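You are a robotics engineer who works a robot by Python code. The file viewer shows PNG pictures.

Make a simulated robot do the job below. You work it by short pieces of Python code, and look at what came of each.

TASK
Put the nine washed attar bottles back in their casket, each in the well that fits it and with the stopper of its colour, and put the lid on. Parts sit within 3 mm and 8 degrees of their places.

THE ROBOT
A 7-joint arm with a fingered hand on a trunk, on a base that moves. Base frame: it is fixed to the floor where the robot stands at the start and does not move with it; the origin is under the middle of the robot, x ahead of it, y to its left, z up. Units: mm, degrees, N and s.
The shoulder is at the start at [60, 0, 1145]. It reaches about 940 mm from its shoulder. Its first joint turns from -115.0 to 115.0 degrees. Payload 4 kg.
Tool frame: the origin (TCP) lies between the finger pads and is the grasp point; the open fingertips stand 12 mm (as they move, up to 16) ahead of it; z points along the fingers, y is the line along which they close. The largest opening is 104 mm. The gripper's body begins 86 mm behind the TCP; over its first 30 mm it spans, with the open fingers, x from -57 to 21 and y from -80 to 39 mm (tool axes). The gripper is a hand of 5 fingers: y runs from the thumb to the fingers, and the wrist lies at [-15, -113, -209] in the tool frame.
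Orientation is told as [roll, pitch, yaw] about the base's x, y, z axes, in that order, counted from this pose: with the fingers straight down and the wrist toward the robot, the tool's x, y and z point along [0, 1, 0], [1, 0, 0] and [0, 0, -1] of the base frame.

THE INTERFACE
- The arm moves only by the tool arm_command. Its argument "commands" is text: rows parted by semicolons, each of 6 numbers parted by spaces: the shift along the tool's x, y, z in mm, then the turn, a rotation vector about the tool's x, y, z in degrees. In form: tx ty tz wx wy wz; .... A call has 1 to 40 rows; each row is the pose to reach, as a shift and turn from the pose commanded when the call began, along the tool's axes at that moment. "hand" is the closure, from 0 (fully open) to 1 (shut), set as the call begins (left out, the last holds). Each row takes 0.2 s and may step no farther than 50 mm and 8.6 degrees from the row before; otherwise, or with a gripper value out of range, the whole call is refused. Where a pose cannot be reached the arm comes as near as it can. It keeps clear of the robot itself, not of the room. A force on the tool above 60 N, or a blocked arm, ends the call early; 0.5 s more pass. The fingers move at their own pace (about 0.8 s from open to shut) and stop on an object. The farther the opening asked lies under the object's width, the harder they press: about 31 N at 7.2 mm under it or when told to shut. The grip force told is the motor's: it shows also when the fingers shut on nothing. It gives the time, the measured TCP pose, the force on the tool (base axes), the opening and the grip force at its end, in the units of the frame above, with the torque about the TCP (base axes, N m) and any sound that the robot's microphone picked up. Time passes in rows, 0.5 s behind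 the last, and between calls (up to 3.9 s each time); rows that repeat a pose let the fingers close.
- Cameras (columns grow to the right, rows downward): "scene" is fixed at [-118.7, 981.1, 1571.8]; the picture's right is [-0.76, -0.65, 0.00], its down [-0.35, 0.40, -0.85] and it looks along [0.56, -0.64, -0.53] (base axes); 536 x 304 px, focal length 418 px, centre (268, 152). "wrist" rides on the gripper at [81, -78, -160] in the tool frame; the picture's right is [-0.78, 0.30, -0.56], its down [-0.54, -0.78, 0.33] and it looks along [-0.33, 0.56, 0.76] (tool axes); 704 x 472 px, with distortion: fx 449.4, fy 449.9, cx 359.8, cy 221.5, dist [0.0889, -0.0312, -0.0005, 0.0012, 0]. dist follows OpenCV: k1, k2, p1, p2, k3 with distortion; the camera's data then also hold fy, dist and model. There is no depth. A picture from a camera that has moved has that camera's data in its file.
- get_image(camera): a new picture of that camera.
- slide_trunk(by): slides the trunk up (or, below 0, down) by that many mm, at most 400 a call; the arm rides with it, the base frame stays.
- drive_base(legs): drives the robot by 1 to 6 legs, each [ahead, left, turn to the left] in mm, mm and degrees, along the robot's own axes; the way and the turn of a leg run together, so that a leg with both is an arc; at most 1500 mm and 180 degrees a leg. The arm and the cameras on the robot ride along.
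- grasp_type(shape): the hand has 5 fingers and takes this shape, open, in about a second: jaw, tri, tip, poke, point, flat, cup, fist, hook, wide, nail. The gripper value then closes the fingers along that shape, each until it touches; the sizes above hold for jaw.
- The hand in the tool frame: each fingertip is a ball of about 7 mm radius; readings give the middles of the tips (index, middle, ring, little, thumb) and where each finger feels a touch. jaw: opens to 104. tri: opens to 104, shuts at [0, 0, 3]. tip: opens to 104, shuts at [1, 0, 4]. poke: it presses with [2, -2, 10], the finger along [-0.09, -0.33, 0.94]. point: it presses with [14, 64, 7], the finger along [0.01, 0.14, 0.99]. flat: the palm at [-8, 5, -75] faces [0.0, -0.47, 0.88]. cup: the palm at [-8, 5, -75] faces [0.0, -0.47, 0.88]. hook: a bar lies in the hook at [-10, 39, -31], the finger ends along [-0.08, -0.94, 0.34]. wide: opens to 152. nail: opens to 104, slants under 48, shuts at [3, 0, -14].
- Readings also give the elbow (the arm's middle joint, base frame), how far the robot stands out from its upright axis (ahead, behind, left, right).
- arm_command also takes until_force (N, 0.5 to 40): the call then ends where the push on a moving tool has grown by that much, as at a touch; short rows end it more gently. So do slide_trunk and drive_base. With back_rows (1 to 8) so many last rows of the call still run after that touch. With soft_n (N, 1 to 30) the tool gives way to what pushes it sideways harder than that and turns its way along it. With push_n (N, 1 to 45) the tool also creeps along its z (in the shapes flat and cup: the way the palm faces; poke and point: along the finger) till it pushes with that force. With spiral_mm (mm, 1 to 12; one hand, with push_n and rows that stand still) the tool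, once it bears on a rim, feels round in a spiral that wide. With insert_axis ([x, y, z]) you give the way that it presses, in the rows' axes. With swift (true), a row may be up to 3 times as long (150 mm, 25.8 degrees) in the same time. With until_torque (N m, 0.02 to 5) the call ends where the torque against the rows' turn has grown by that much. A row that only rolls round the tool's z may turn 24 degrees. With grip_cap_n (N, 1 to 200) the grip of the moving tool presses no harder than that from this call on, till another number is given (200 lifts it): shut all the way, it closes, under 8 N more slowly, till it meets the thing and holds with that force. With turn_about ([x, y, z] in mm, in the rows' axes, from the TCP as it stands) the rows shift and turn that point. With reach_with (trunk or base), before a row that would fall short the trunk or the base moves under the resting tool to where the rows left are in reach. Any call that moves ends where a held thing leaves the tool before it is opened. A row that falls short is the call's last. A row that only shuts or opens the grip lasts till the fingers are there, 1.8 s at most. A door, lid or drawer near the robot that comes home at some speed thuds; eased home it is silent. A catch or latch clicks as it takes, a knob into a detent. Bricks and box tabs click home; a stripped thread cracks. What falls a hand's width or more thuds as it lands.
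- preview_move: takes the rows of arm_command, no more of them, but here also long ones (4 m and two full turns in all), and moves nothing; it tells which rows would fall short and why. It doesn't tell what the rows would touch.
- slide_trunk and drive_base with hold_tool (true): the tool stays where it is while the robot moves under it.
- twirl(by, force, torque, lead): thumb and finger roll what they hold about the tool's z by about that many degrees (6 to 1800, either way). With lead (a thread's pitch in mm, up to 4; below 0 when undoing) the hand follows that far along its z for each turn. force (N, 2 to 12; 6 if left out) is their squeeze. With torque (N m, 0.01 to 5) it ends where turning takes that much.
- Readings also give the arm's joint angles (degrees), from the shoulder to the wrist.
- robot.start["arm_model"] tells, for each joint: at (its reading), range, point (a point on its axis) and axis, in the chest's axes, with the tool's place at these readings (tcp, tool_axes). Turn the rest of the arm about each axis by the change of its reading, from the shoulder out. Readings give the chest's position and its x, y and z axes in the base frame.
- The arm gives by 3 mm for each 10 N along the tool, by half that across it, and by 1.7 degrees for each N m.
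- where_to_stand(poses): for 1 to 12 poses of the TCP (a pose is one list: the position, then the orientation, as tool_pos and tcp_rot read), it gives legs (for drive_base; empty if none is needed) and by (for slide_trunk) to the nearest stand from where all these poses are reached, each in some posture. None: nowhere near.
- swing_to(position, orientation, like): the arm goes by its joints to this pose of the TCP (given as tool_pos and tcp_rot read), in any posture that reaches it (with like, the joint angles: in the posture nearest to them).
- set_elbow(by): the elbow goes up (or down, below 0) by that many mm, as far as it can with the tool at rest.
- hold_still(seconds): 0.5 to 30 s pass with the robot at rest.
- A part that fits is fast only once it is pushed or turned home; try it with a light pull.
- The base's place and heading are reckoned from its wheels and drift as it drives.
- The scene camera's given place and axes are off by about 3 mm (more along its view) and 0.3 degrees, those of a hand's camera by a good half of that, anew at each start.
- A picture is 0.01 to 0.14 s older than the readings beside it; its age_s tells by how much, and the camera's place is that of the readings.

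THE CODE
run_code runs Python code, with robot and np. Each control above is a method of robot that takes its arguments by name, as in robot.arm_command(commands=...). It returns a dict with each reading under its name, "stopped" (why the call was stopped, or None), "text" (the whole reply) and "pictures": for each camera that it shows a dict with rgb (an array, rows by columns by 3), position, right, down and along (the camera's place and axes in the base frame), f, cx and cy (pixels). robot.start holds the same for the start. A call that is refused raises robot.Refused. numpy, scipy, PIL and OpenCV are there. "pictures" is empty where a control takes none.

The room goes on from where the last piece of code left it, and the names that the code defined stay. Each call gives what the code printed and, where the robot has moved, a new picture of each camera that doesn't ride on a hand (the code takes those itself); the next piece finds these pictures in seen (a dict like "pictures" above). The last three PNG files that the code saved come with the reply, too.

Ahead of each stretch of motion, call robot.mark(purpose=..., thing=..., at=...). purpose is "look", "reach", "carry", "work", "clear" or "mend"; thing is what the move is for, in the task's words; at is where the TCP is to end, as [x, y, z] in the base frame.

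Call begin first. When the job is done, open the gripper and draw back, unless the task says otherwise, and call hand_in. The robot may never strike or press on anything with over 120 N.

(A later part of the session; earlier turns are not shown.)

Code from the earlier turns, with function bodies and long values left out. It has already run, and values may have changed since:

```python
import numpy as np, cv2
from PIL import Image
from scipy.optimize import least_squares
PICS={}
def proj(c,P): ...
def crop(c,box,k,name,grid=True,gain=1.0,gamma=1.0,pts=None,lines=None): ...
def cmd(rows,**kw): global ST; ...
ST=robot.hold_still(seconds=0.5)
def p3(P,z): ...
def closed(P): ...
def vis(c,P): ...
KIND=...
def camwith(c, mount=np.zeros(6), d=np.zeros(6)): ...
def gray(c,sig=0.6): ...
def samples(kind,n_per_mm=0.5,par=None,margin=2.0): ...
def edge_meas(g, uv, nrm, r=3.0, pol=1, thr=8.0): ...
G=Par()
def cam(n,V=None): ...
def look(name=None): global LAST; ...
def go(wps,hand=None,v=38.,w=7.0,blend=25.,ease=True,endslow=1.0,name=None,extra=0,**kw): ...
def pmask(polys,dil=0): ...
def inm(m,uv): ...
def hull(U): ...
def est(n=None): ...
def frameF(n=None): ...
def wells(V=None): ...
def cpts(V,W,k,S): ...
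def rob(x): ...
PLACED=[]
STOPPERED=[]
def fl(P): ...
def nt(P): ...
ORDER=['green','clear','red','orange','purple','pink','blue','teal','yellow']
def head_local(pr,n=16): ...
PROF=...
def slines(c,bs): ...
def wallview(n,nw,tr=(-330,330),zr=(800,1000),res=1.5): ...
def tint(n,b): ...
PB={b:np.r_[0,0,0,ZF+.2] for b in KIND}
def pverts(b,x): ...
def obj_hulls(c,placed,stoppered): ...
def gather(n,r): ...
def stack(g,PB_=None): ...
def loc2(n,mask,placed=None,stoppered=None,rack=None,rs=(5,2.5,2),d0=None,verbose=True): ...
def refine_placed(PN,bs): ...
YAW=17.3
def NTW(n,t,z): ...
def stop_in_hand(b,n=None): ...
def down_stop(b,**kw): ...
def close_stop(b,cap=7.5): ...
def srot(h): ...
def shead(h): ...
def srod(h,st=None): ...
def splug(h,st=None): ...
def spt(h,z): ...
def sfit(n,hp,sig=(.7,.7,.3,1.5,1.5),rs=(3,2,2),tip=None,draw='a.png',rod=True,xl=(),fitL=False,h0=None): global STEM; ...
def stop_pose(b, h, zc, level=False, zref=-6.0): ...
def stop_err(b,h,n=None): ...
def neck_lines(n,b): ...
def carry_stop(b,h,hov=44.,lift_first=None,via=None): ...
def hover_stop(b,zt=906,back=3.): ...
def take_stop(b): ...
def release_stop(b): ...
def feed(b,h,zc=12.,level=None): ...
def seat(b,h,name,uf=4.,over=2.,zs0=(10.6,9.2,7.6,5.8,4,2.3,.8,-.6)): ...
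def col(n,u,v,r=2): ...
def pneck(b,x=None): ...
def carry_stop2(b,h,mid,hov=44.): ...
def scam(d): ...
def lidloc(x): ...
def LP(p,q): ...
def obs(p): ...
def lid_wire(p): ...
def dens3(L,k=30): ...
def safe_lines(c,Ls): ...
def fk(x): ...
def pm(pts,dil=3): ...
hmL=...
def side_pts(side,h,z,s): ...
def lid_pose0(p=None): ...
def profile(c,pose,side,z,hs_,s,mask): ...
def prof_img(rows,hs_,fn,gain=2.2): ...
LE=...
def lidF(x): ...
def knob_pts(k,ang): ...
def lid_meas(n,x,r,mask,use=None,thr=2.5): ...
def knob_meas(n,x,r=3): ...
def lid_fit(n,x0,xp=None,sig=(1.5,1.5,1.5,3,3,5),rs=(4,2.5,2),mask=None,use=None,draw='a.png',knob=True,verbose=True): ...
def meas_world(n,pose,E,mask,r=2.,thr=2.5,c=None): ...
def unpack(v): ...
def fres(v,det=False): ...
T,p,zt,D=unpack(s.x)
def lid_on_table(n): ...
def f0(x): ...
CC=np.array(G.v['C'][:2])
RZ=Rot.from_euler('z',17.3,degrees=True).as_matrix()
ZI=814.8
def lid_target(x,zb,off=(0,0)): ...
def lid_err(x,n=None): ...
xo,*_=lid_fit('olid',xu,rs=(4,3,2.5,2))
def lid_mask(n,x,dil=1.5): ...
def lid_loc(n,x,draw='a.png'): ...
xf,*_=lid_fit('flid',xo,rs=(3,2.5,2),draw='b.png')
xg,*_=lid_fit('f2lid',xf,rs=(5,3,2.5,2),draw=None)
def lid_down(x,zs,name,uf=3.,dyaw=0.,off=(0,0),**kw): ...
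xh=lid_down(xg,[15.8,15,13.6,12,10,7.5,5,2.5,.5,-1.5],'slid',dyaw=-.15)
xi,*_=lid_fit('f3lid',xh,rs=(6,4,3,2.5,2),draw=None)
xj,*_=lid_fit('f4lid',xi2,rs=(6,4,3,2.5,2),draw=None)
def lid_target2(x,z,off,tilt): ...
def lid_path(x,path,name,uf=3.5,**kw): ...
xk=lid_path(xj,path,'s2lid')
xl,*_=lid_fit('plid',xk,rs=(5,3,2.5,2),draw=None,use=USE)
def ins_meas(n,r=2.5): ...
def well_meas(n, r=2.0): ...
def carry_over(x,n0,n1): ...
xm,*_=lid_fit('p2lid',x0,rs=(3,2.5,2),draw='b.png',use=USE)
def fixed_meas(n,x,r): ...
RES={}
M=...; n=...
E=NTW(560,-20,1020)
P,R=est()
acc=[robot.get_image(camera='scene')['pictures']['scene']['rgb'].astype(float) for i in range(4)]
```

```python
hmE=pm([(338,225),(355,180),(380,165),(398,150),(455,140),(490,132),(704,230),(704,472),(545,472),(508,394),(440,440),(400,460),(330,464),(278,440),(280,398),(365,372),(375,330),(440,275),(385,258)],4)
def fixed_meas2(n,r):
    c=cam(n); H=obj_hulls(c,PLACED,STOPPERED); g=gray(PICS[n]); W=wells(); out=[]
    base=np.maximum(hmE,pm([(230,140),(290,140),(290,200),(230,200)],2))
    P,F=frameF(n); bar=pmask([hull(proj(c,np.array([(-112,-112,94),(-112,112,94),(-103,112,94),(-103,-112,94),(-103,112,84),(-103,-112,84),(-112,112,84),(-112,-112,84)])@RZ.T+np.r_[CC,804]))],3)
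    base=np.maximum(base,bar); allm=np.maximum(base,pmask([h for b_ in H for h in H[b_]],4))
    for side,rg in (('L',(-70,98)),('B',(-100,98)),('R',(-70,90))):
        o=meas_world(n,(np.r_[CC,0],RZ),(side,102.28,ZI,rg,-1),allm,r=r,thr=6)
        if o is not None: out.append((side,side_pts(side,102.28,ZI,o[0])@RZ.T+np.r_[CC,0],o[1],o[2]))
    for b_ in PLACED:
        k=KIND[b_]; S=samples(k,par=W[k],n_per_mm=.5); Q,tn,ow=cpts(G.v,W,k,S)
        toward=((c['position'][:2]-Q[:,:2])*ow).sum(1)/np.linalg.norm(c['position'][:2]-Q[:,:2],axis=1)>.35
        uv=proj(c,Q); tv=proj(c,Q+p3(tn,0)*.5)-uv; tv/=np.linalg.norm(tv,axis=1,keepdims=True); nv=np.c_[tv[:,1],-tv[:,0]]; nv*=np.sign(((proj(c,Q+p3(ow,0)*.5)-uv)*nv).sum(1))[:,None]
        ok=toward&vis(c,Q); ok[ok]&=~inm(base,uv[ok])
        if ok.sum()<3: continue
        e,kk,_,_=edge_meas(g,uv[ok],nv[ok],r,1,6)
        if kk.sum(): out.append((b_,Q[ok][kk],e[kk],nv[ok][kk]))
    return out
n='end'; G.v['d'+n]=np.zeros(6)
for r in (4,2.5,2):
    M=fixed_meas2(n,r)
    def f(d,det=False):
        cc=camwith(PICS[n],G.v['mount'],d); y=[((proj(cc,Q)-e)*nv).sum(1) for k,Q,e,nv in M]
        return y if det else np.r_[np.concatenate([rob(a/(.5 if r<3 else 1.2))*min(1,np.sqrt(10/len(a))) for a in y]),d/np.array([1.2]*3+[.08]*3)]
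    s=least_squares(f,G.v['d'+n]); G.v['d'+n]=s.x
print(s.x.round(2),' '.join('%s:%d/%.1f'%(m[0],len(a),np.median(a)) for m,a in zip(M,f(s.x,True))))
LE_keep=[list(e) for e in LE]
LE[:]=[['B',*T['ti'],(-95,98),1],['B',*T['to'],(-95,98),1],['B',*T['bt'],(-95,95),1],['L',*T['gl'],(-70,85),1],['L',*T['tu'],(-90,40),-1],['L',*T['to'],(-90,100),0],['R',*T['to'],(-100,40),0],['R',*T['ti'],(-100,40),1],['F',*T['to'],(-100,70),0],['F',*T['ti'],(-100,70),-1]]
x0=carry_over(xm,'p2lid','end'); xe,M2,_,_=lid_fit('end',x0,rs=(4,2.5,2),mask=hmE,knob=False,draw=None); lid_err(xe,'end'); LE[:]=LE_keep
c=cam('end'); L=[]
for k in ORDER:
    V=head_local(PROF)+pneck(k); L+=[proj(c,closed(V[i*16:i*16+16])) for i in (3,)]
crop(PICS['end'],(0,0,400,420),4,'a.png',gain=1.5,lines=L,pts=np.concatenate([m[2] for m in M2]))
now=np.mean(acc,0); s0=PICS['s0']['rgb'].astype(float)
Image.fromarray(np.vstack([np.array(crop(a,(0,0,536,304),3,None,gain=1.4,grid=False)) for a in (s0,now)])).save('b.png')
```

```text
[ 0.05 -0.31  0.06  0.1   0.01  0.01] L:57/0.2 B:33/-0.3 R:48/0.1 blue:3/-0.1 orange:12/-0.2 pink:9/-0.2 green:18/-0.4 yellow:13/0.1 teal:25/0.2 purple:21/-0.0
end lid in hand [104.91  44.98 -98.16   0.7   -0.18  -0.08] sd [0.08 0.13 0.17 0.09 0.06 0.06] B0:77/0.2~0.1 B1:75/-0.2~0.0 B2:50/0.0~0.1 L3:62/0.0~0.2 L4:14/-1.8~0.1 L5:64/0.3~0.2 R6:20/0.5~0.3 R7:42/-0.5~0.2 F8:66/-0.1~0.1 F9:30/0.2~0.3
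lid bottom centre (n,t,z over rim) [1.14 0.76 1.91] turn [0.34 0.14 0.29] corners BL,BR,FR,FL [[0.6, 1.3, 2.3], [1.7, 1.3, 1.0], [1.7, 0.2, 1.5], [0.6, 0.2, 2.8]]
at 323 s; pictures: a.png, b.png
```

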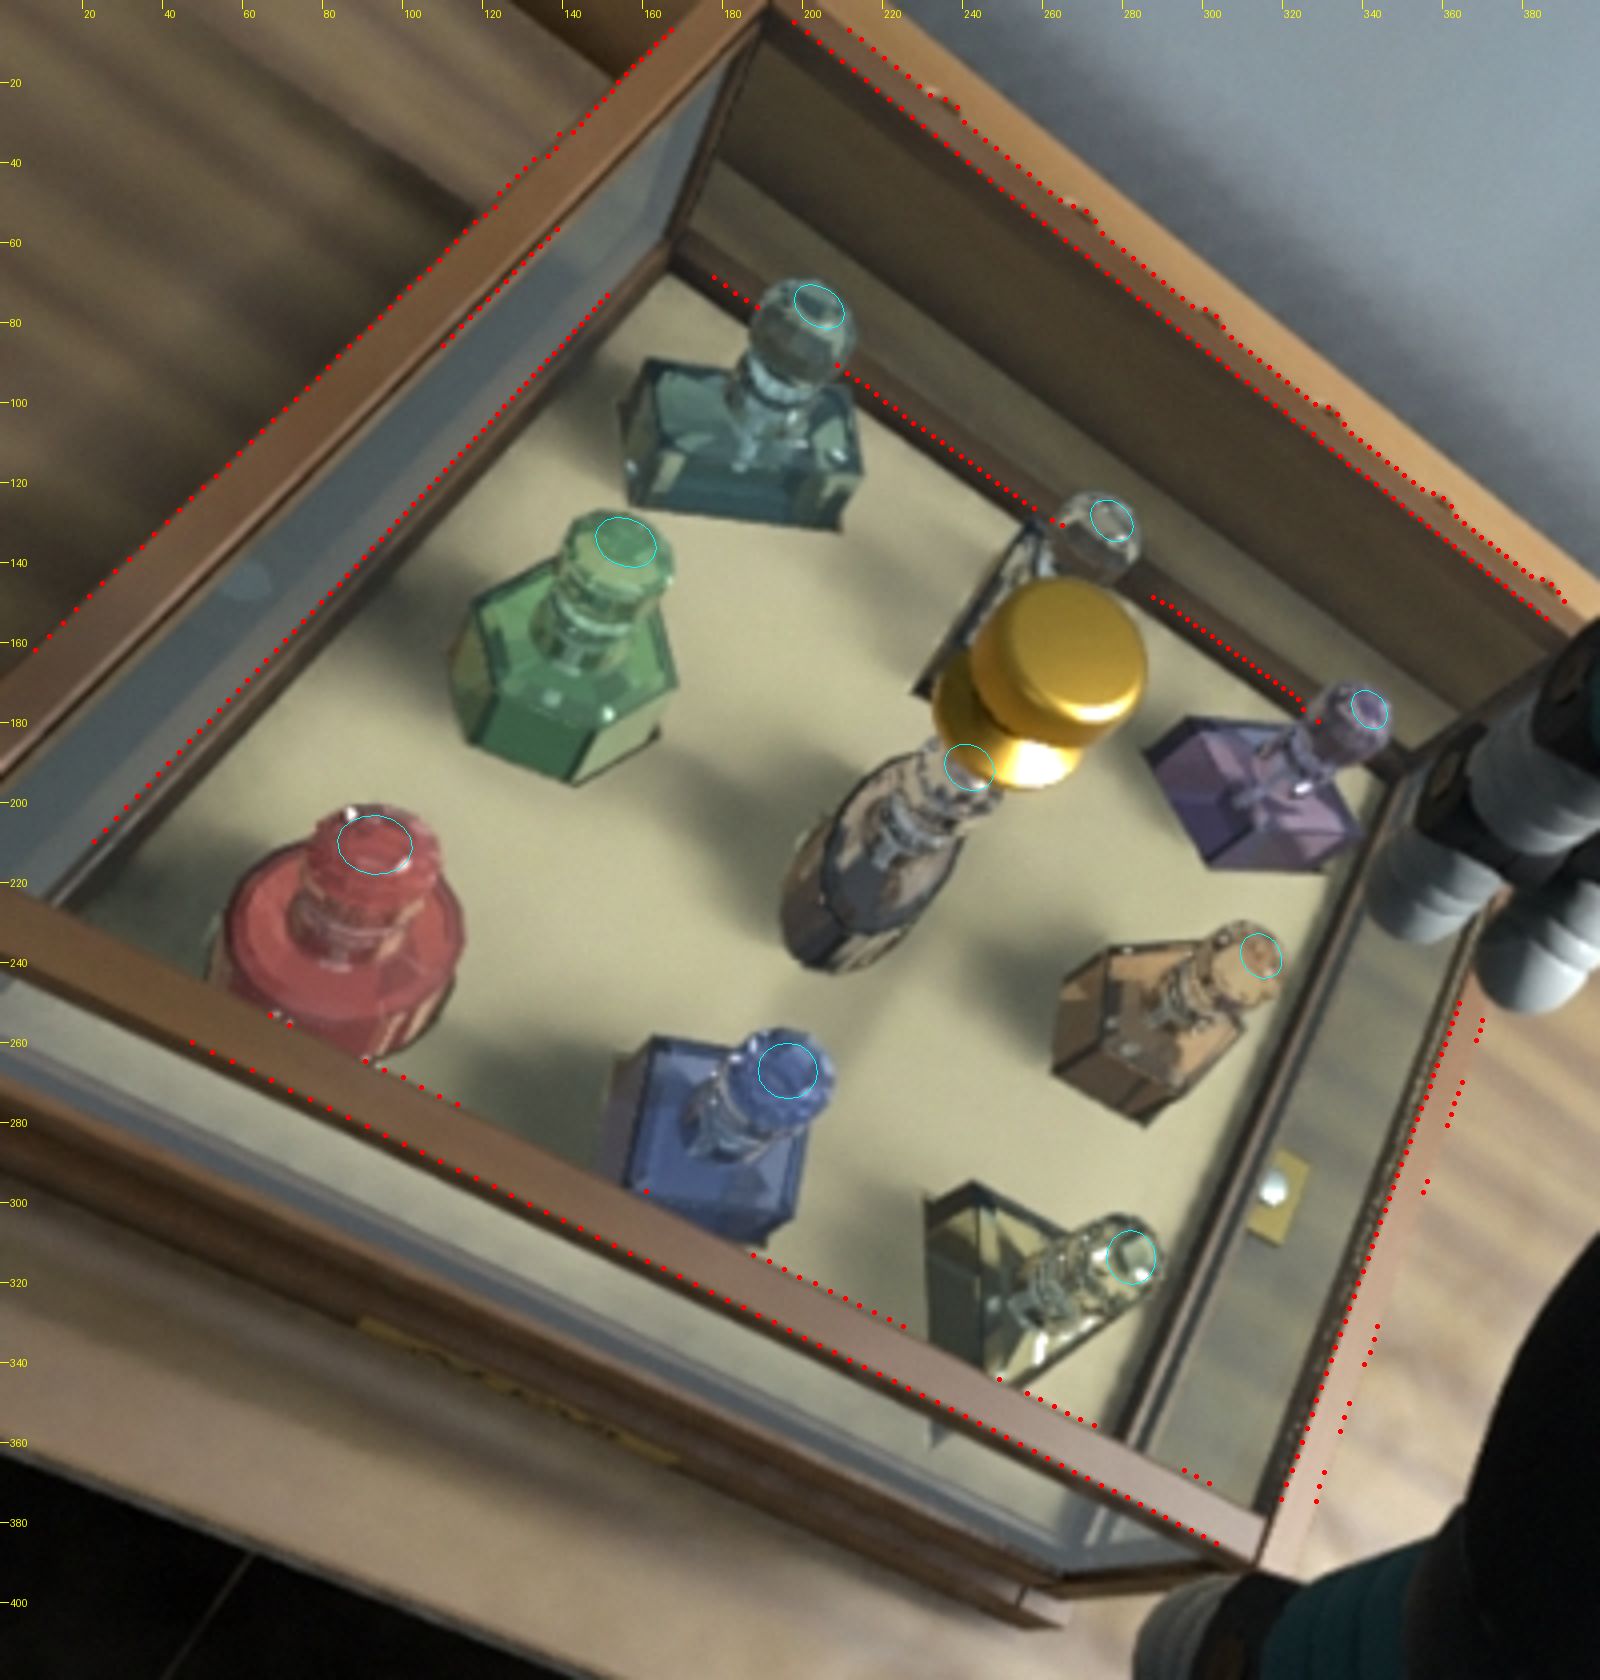

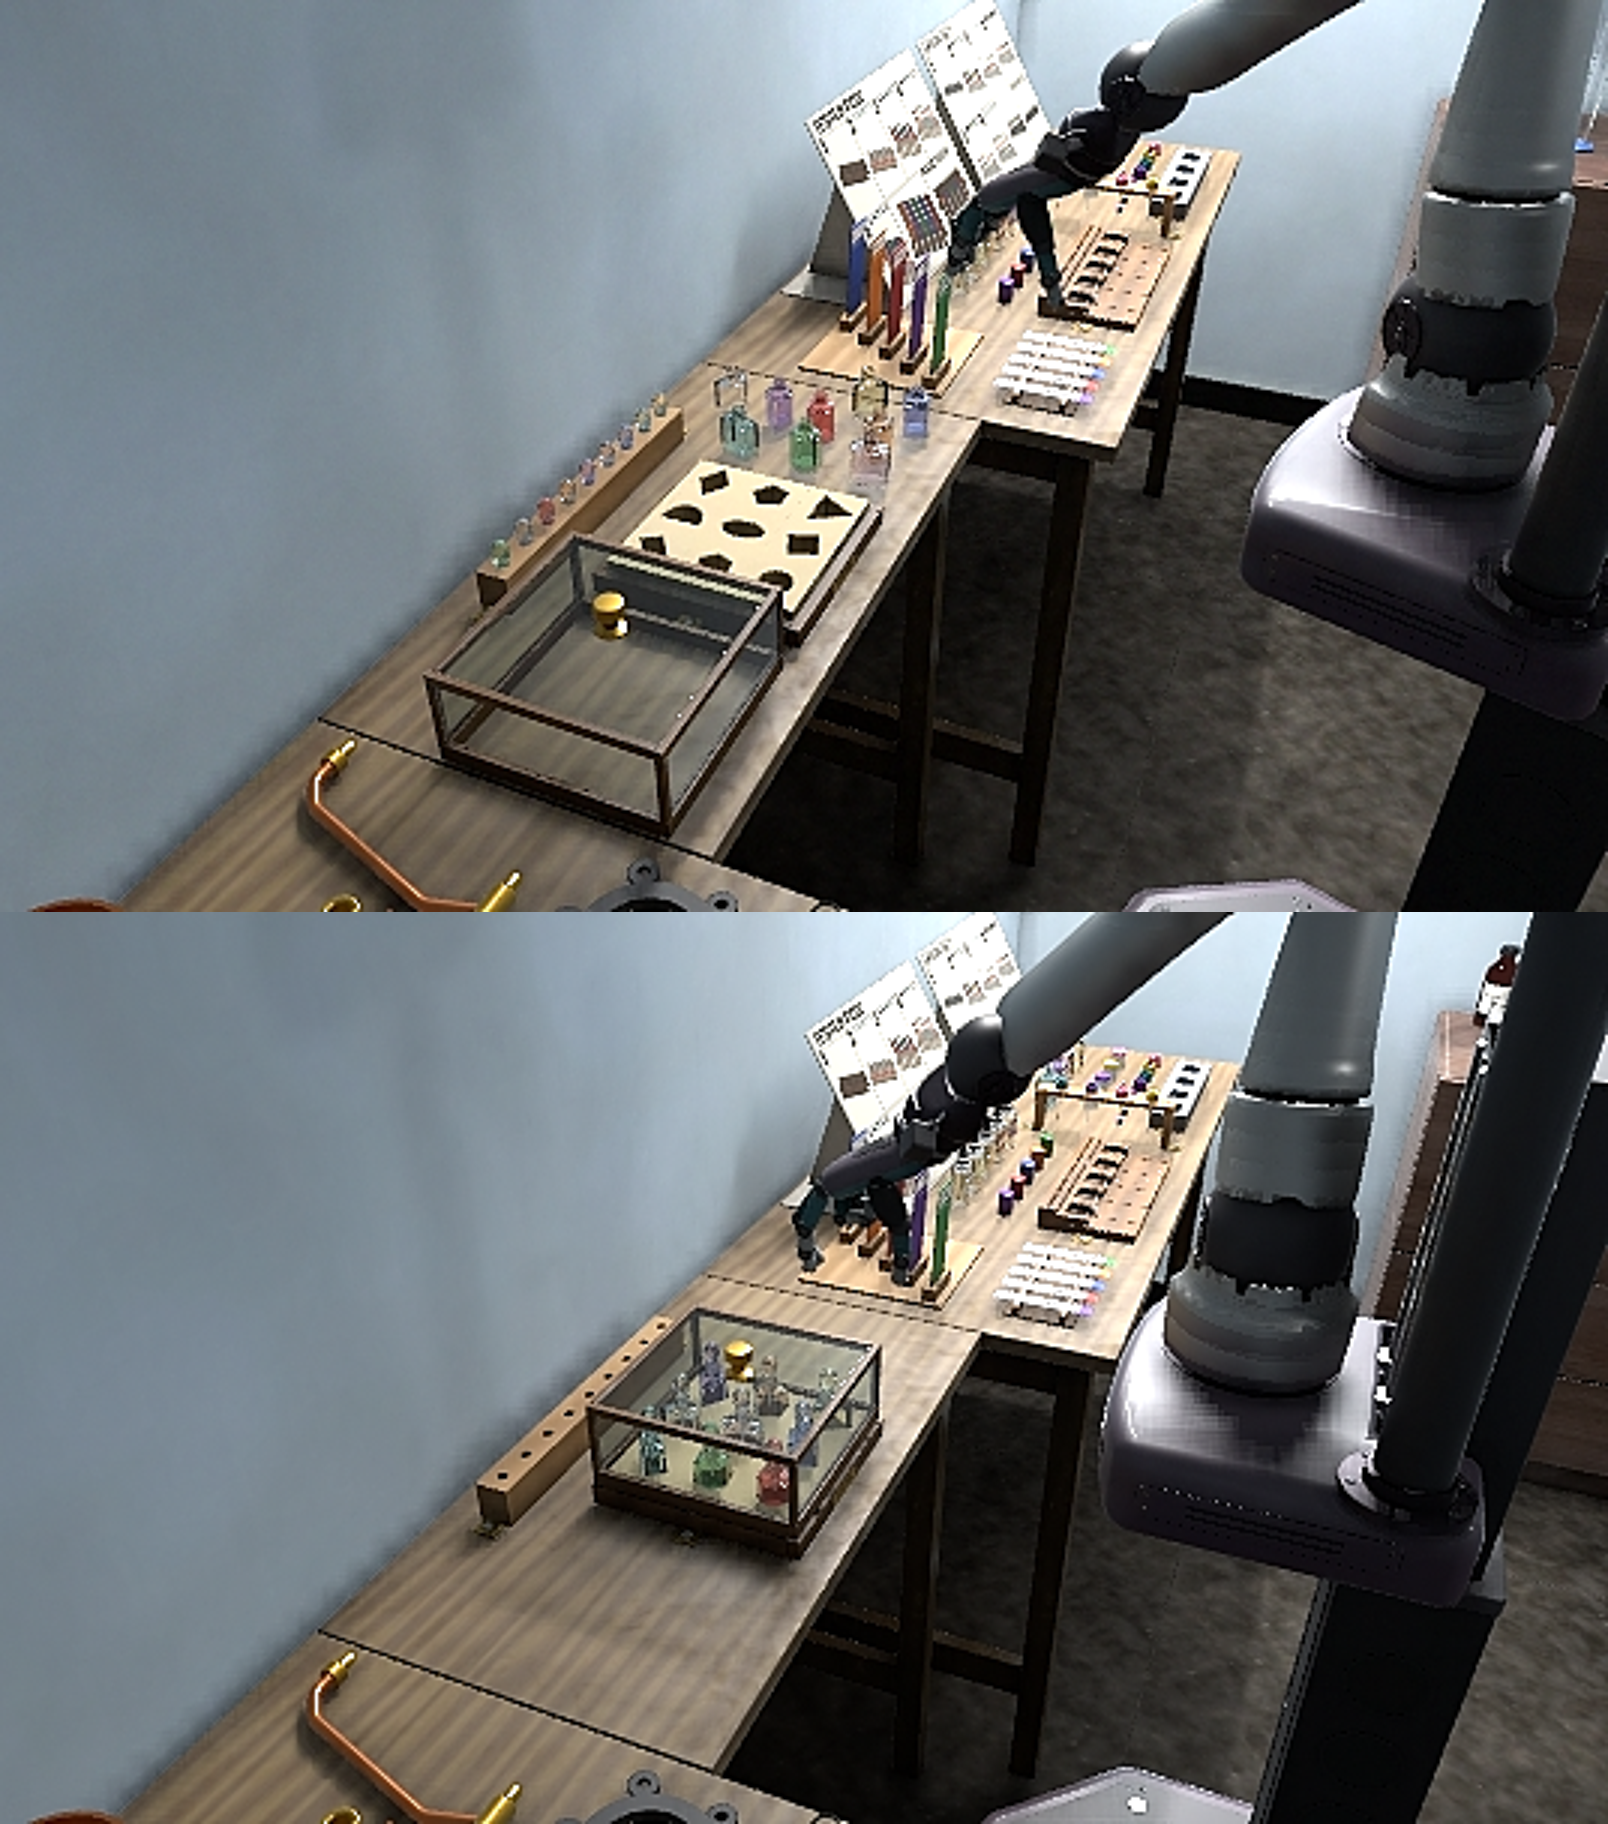

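Request:
hand_in()

```text
Handed in.
```

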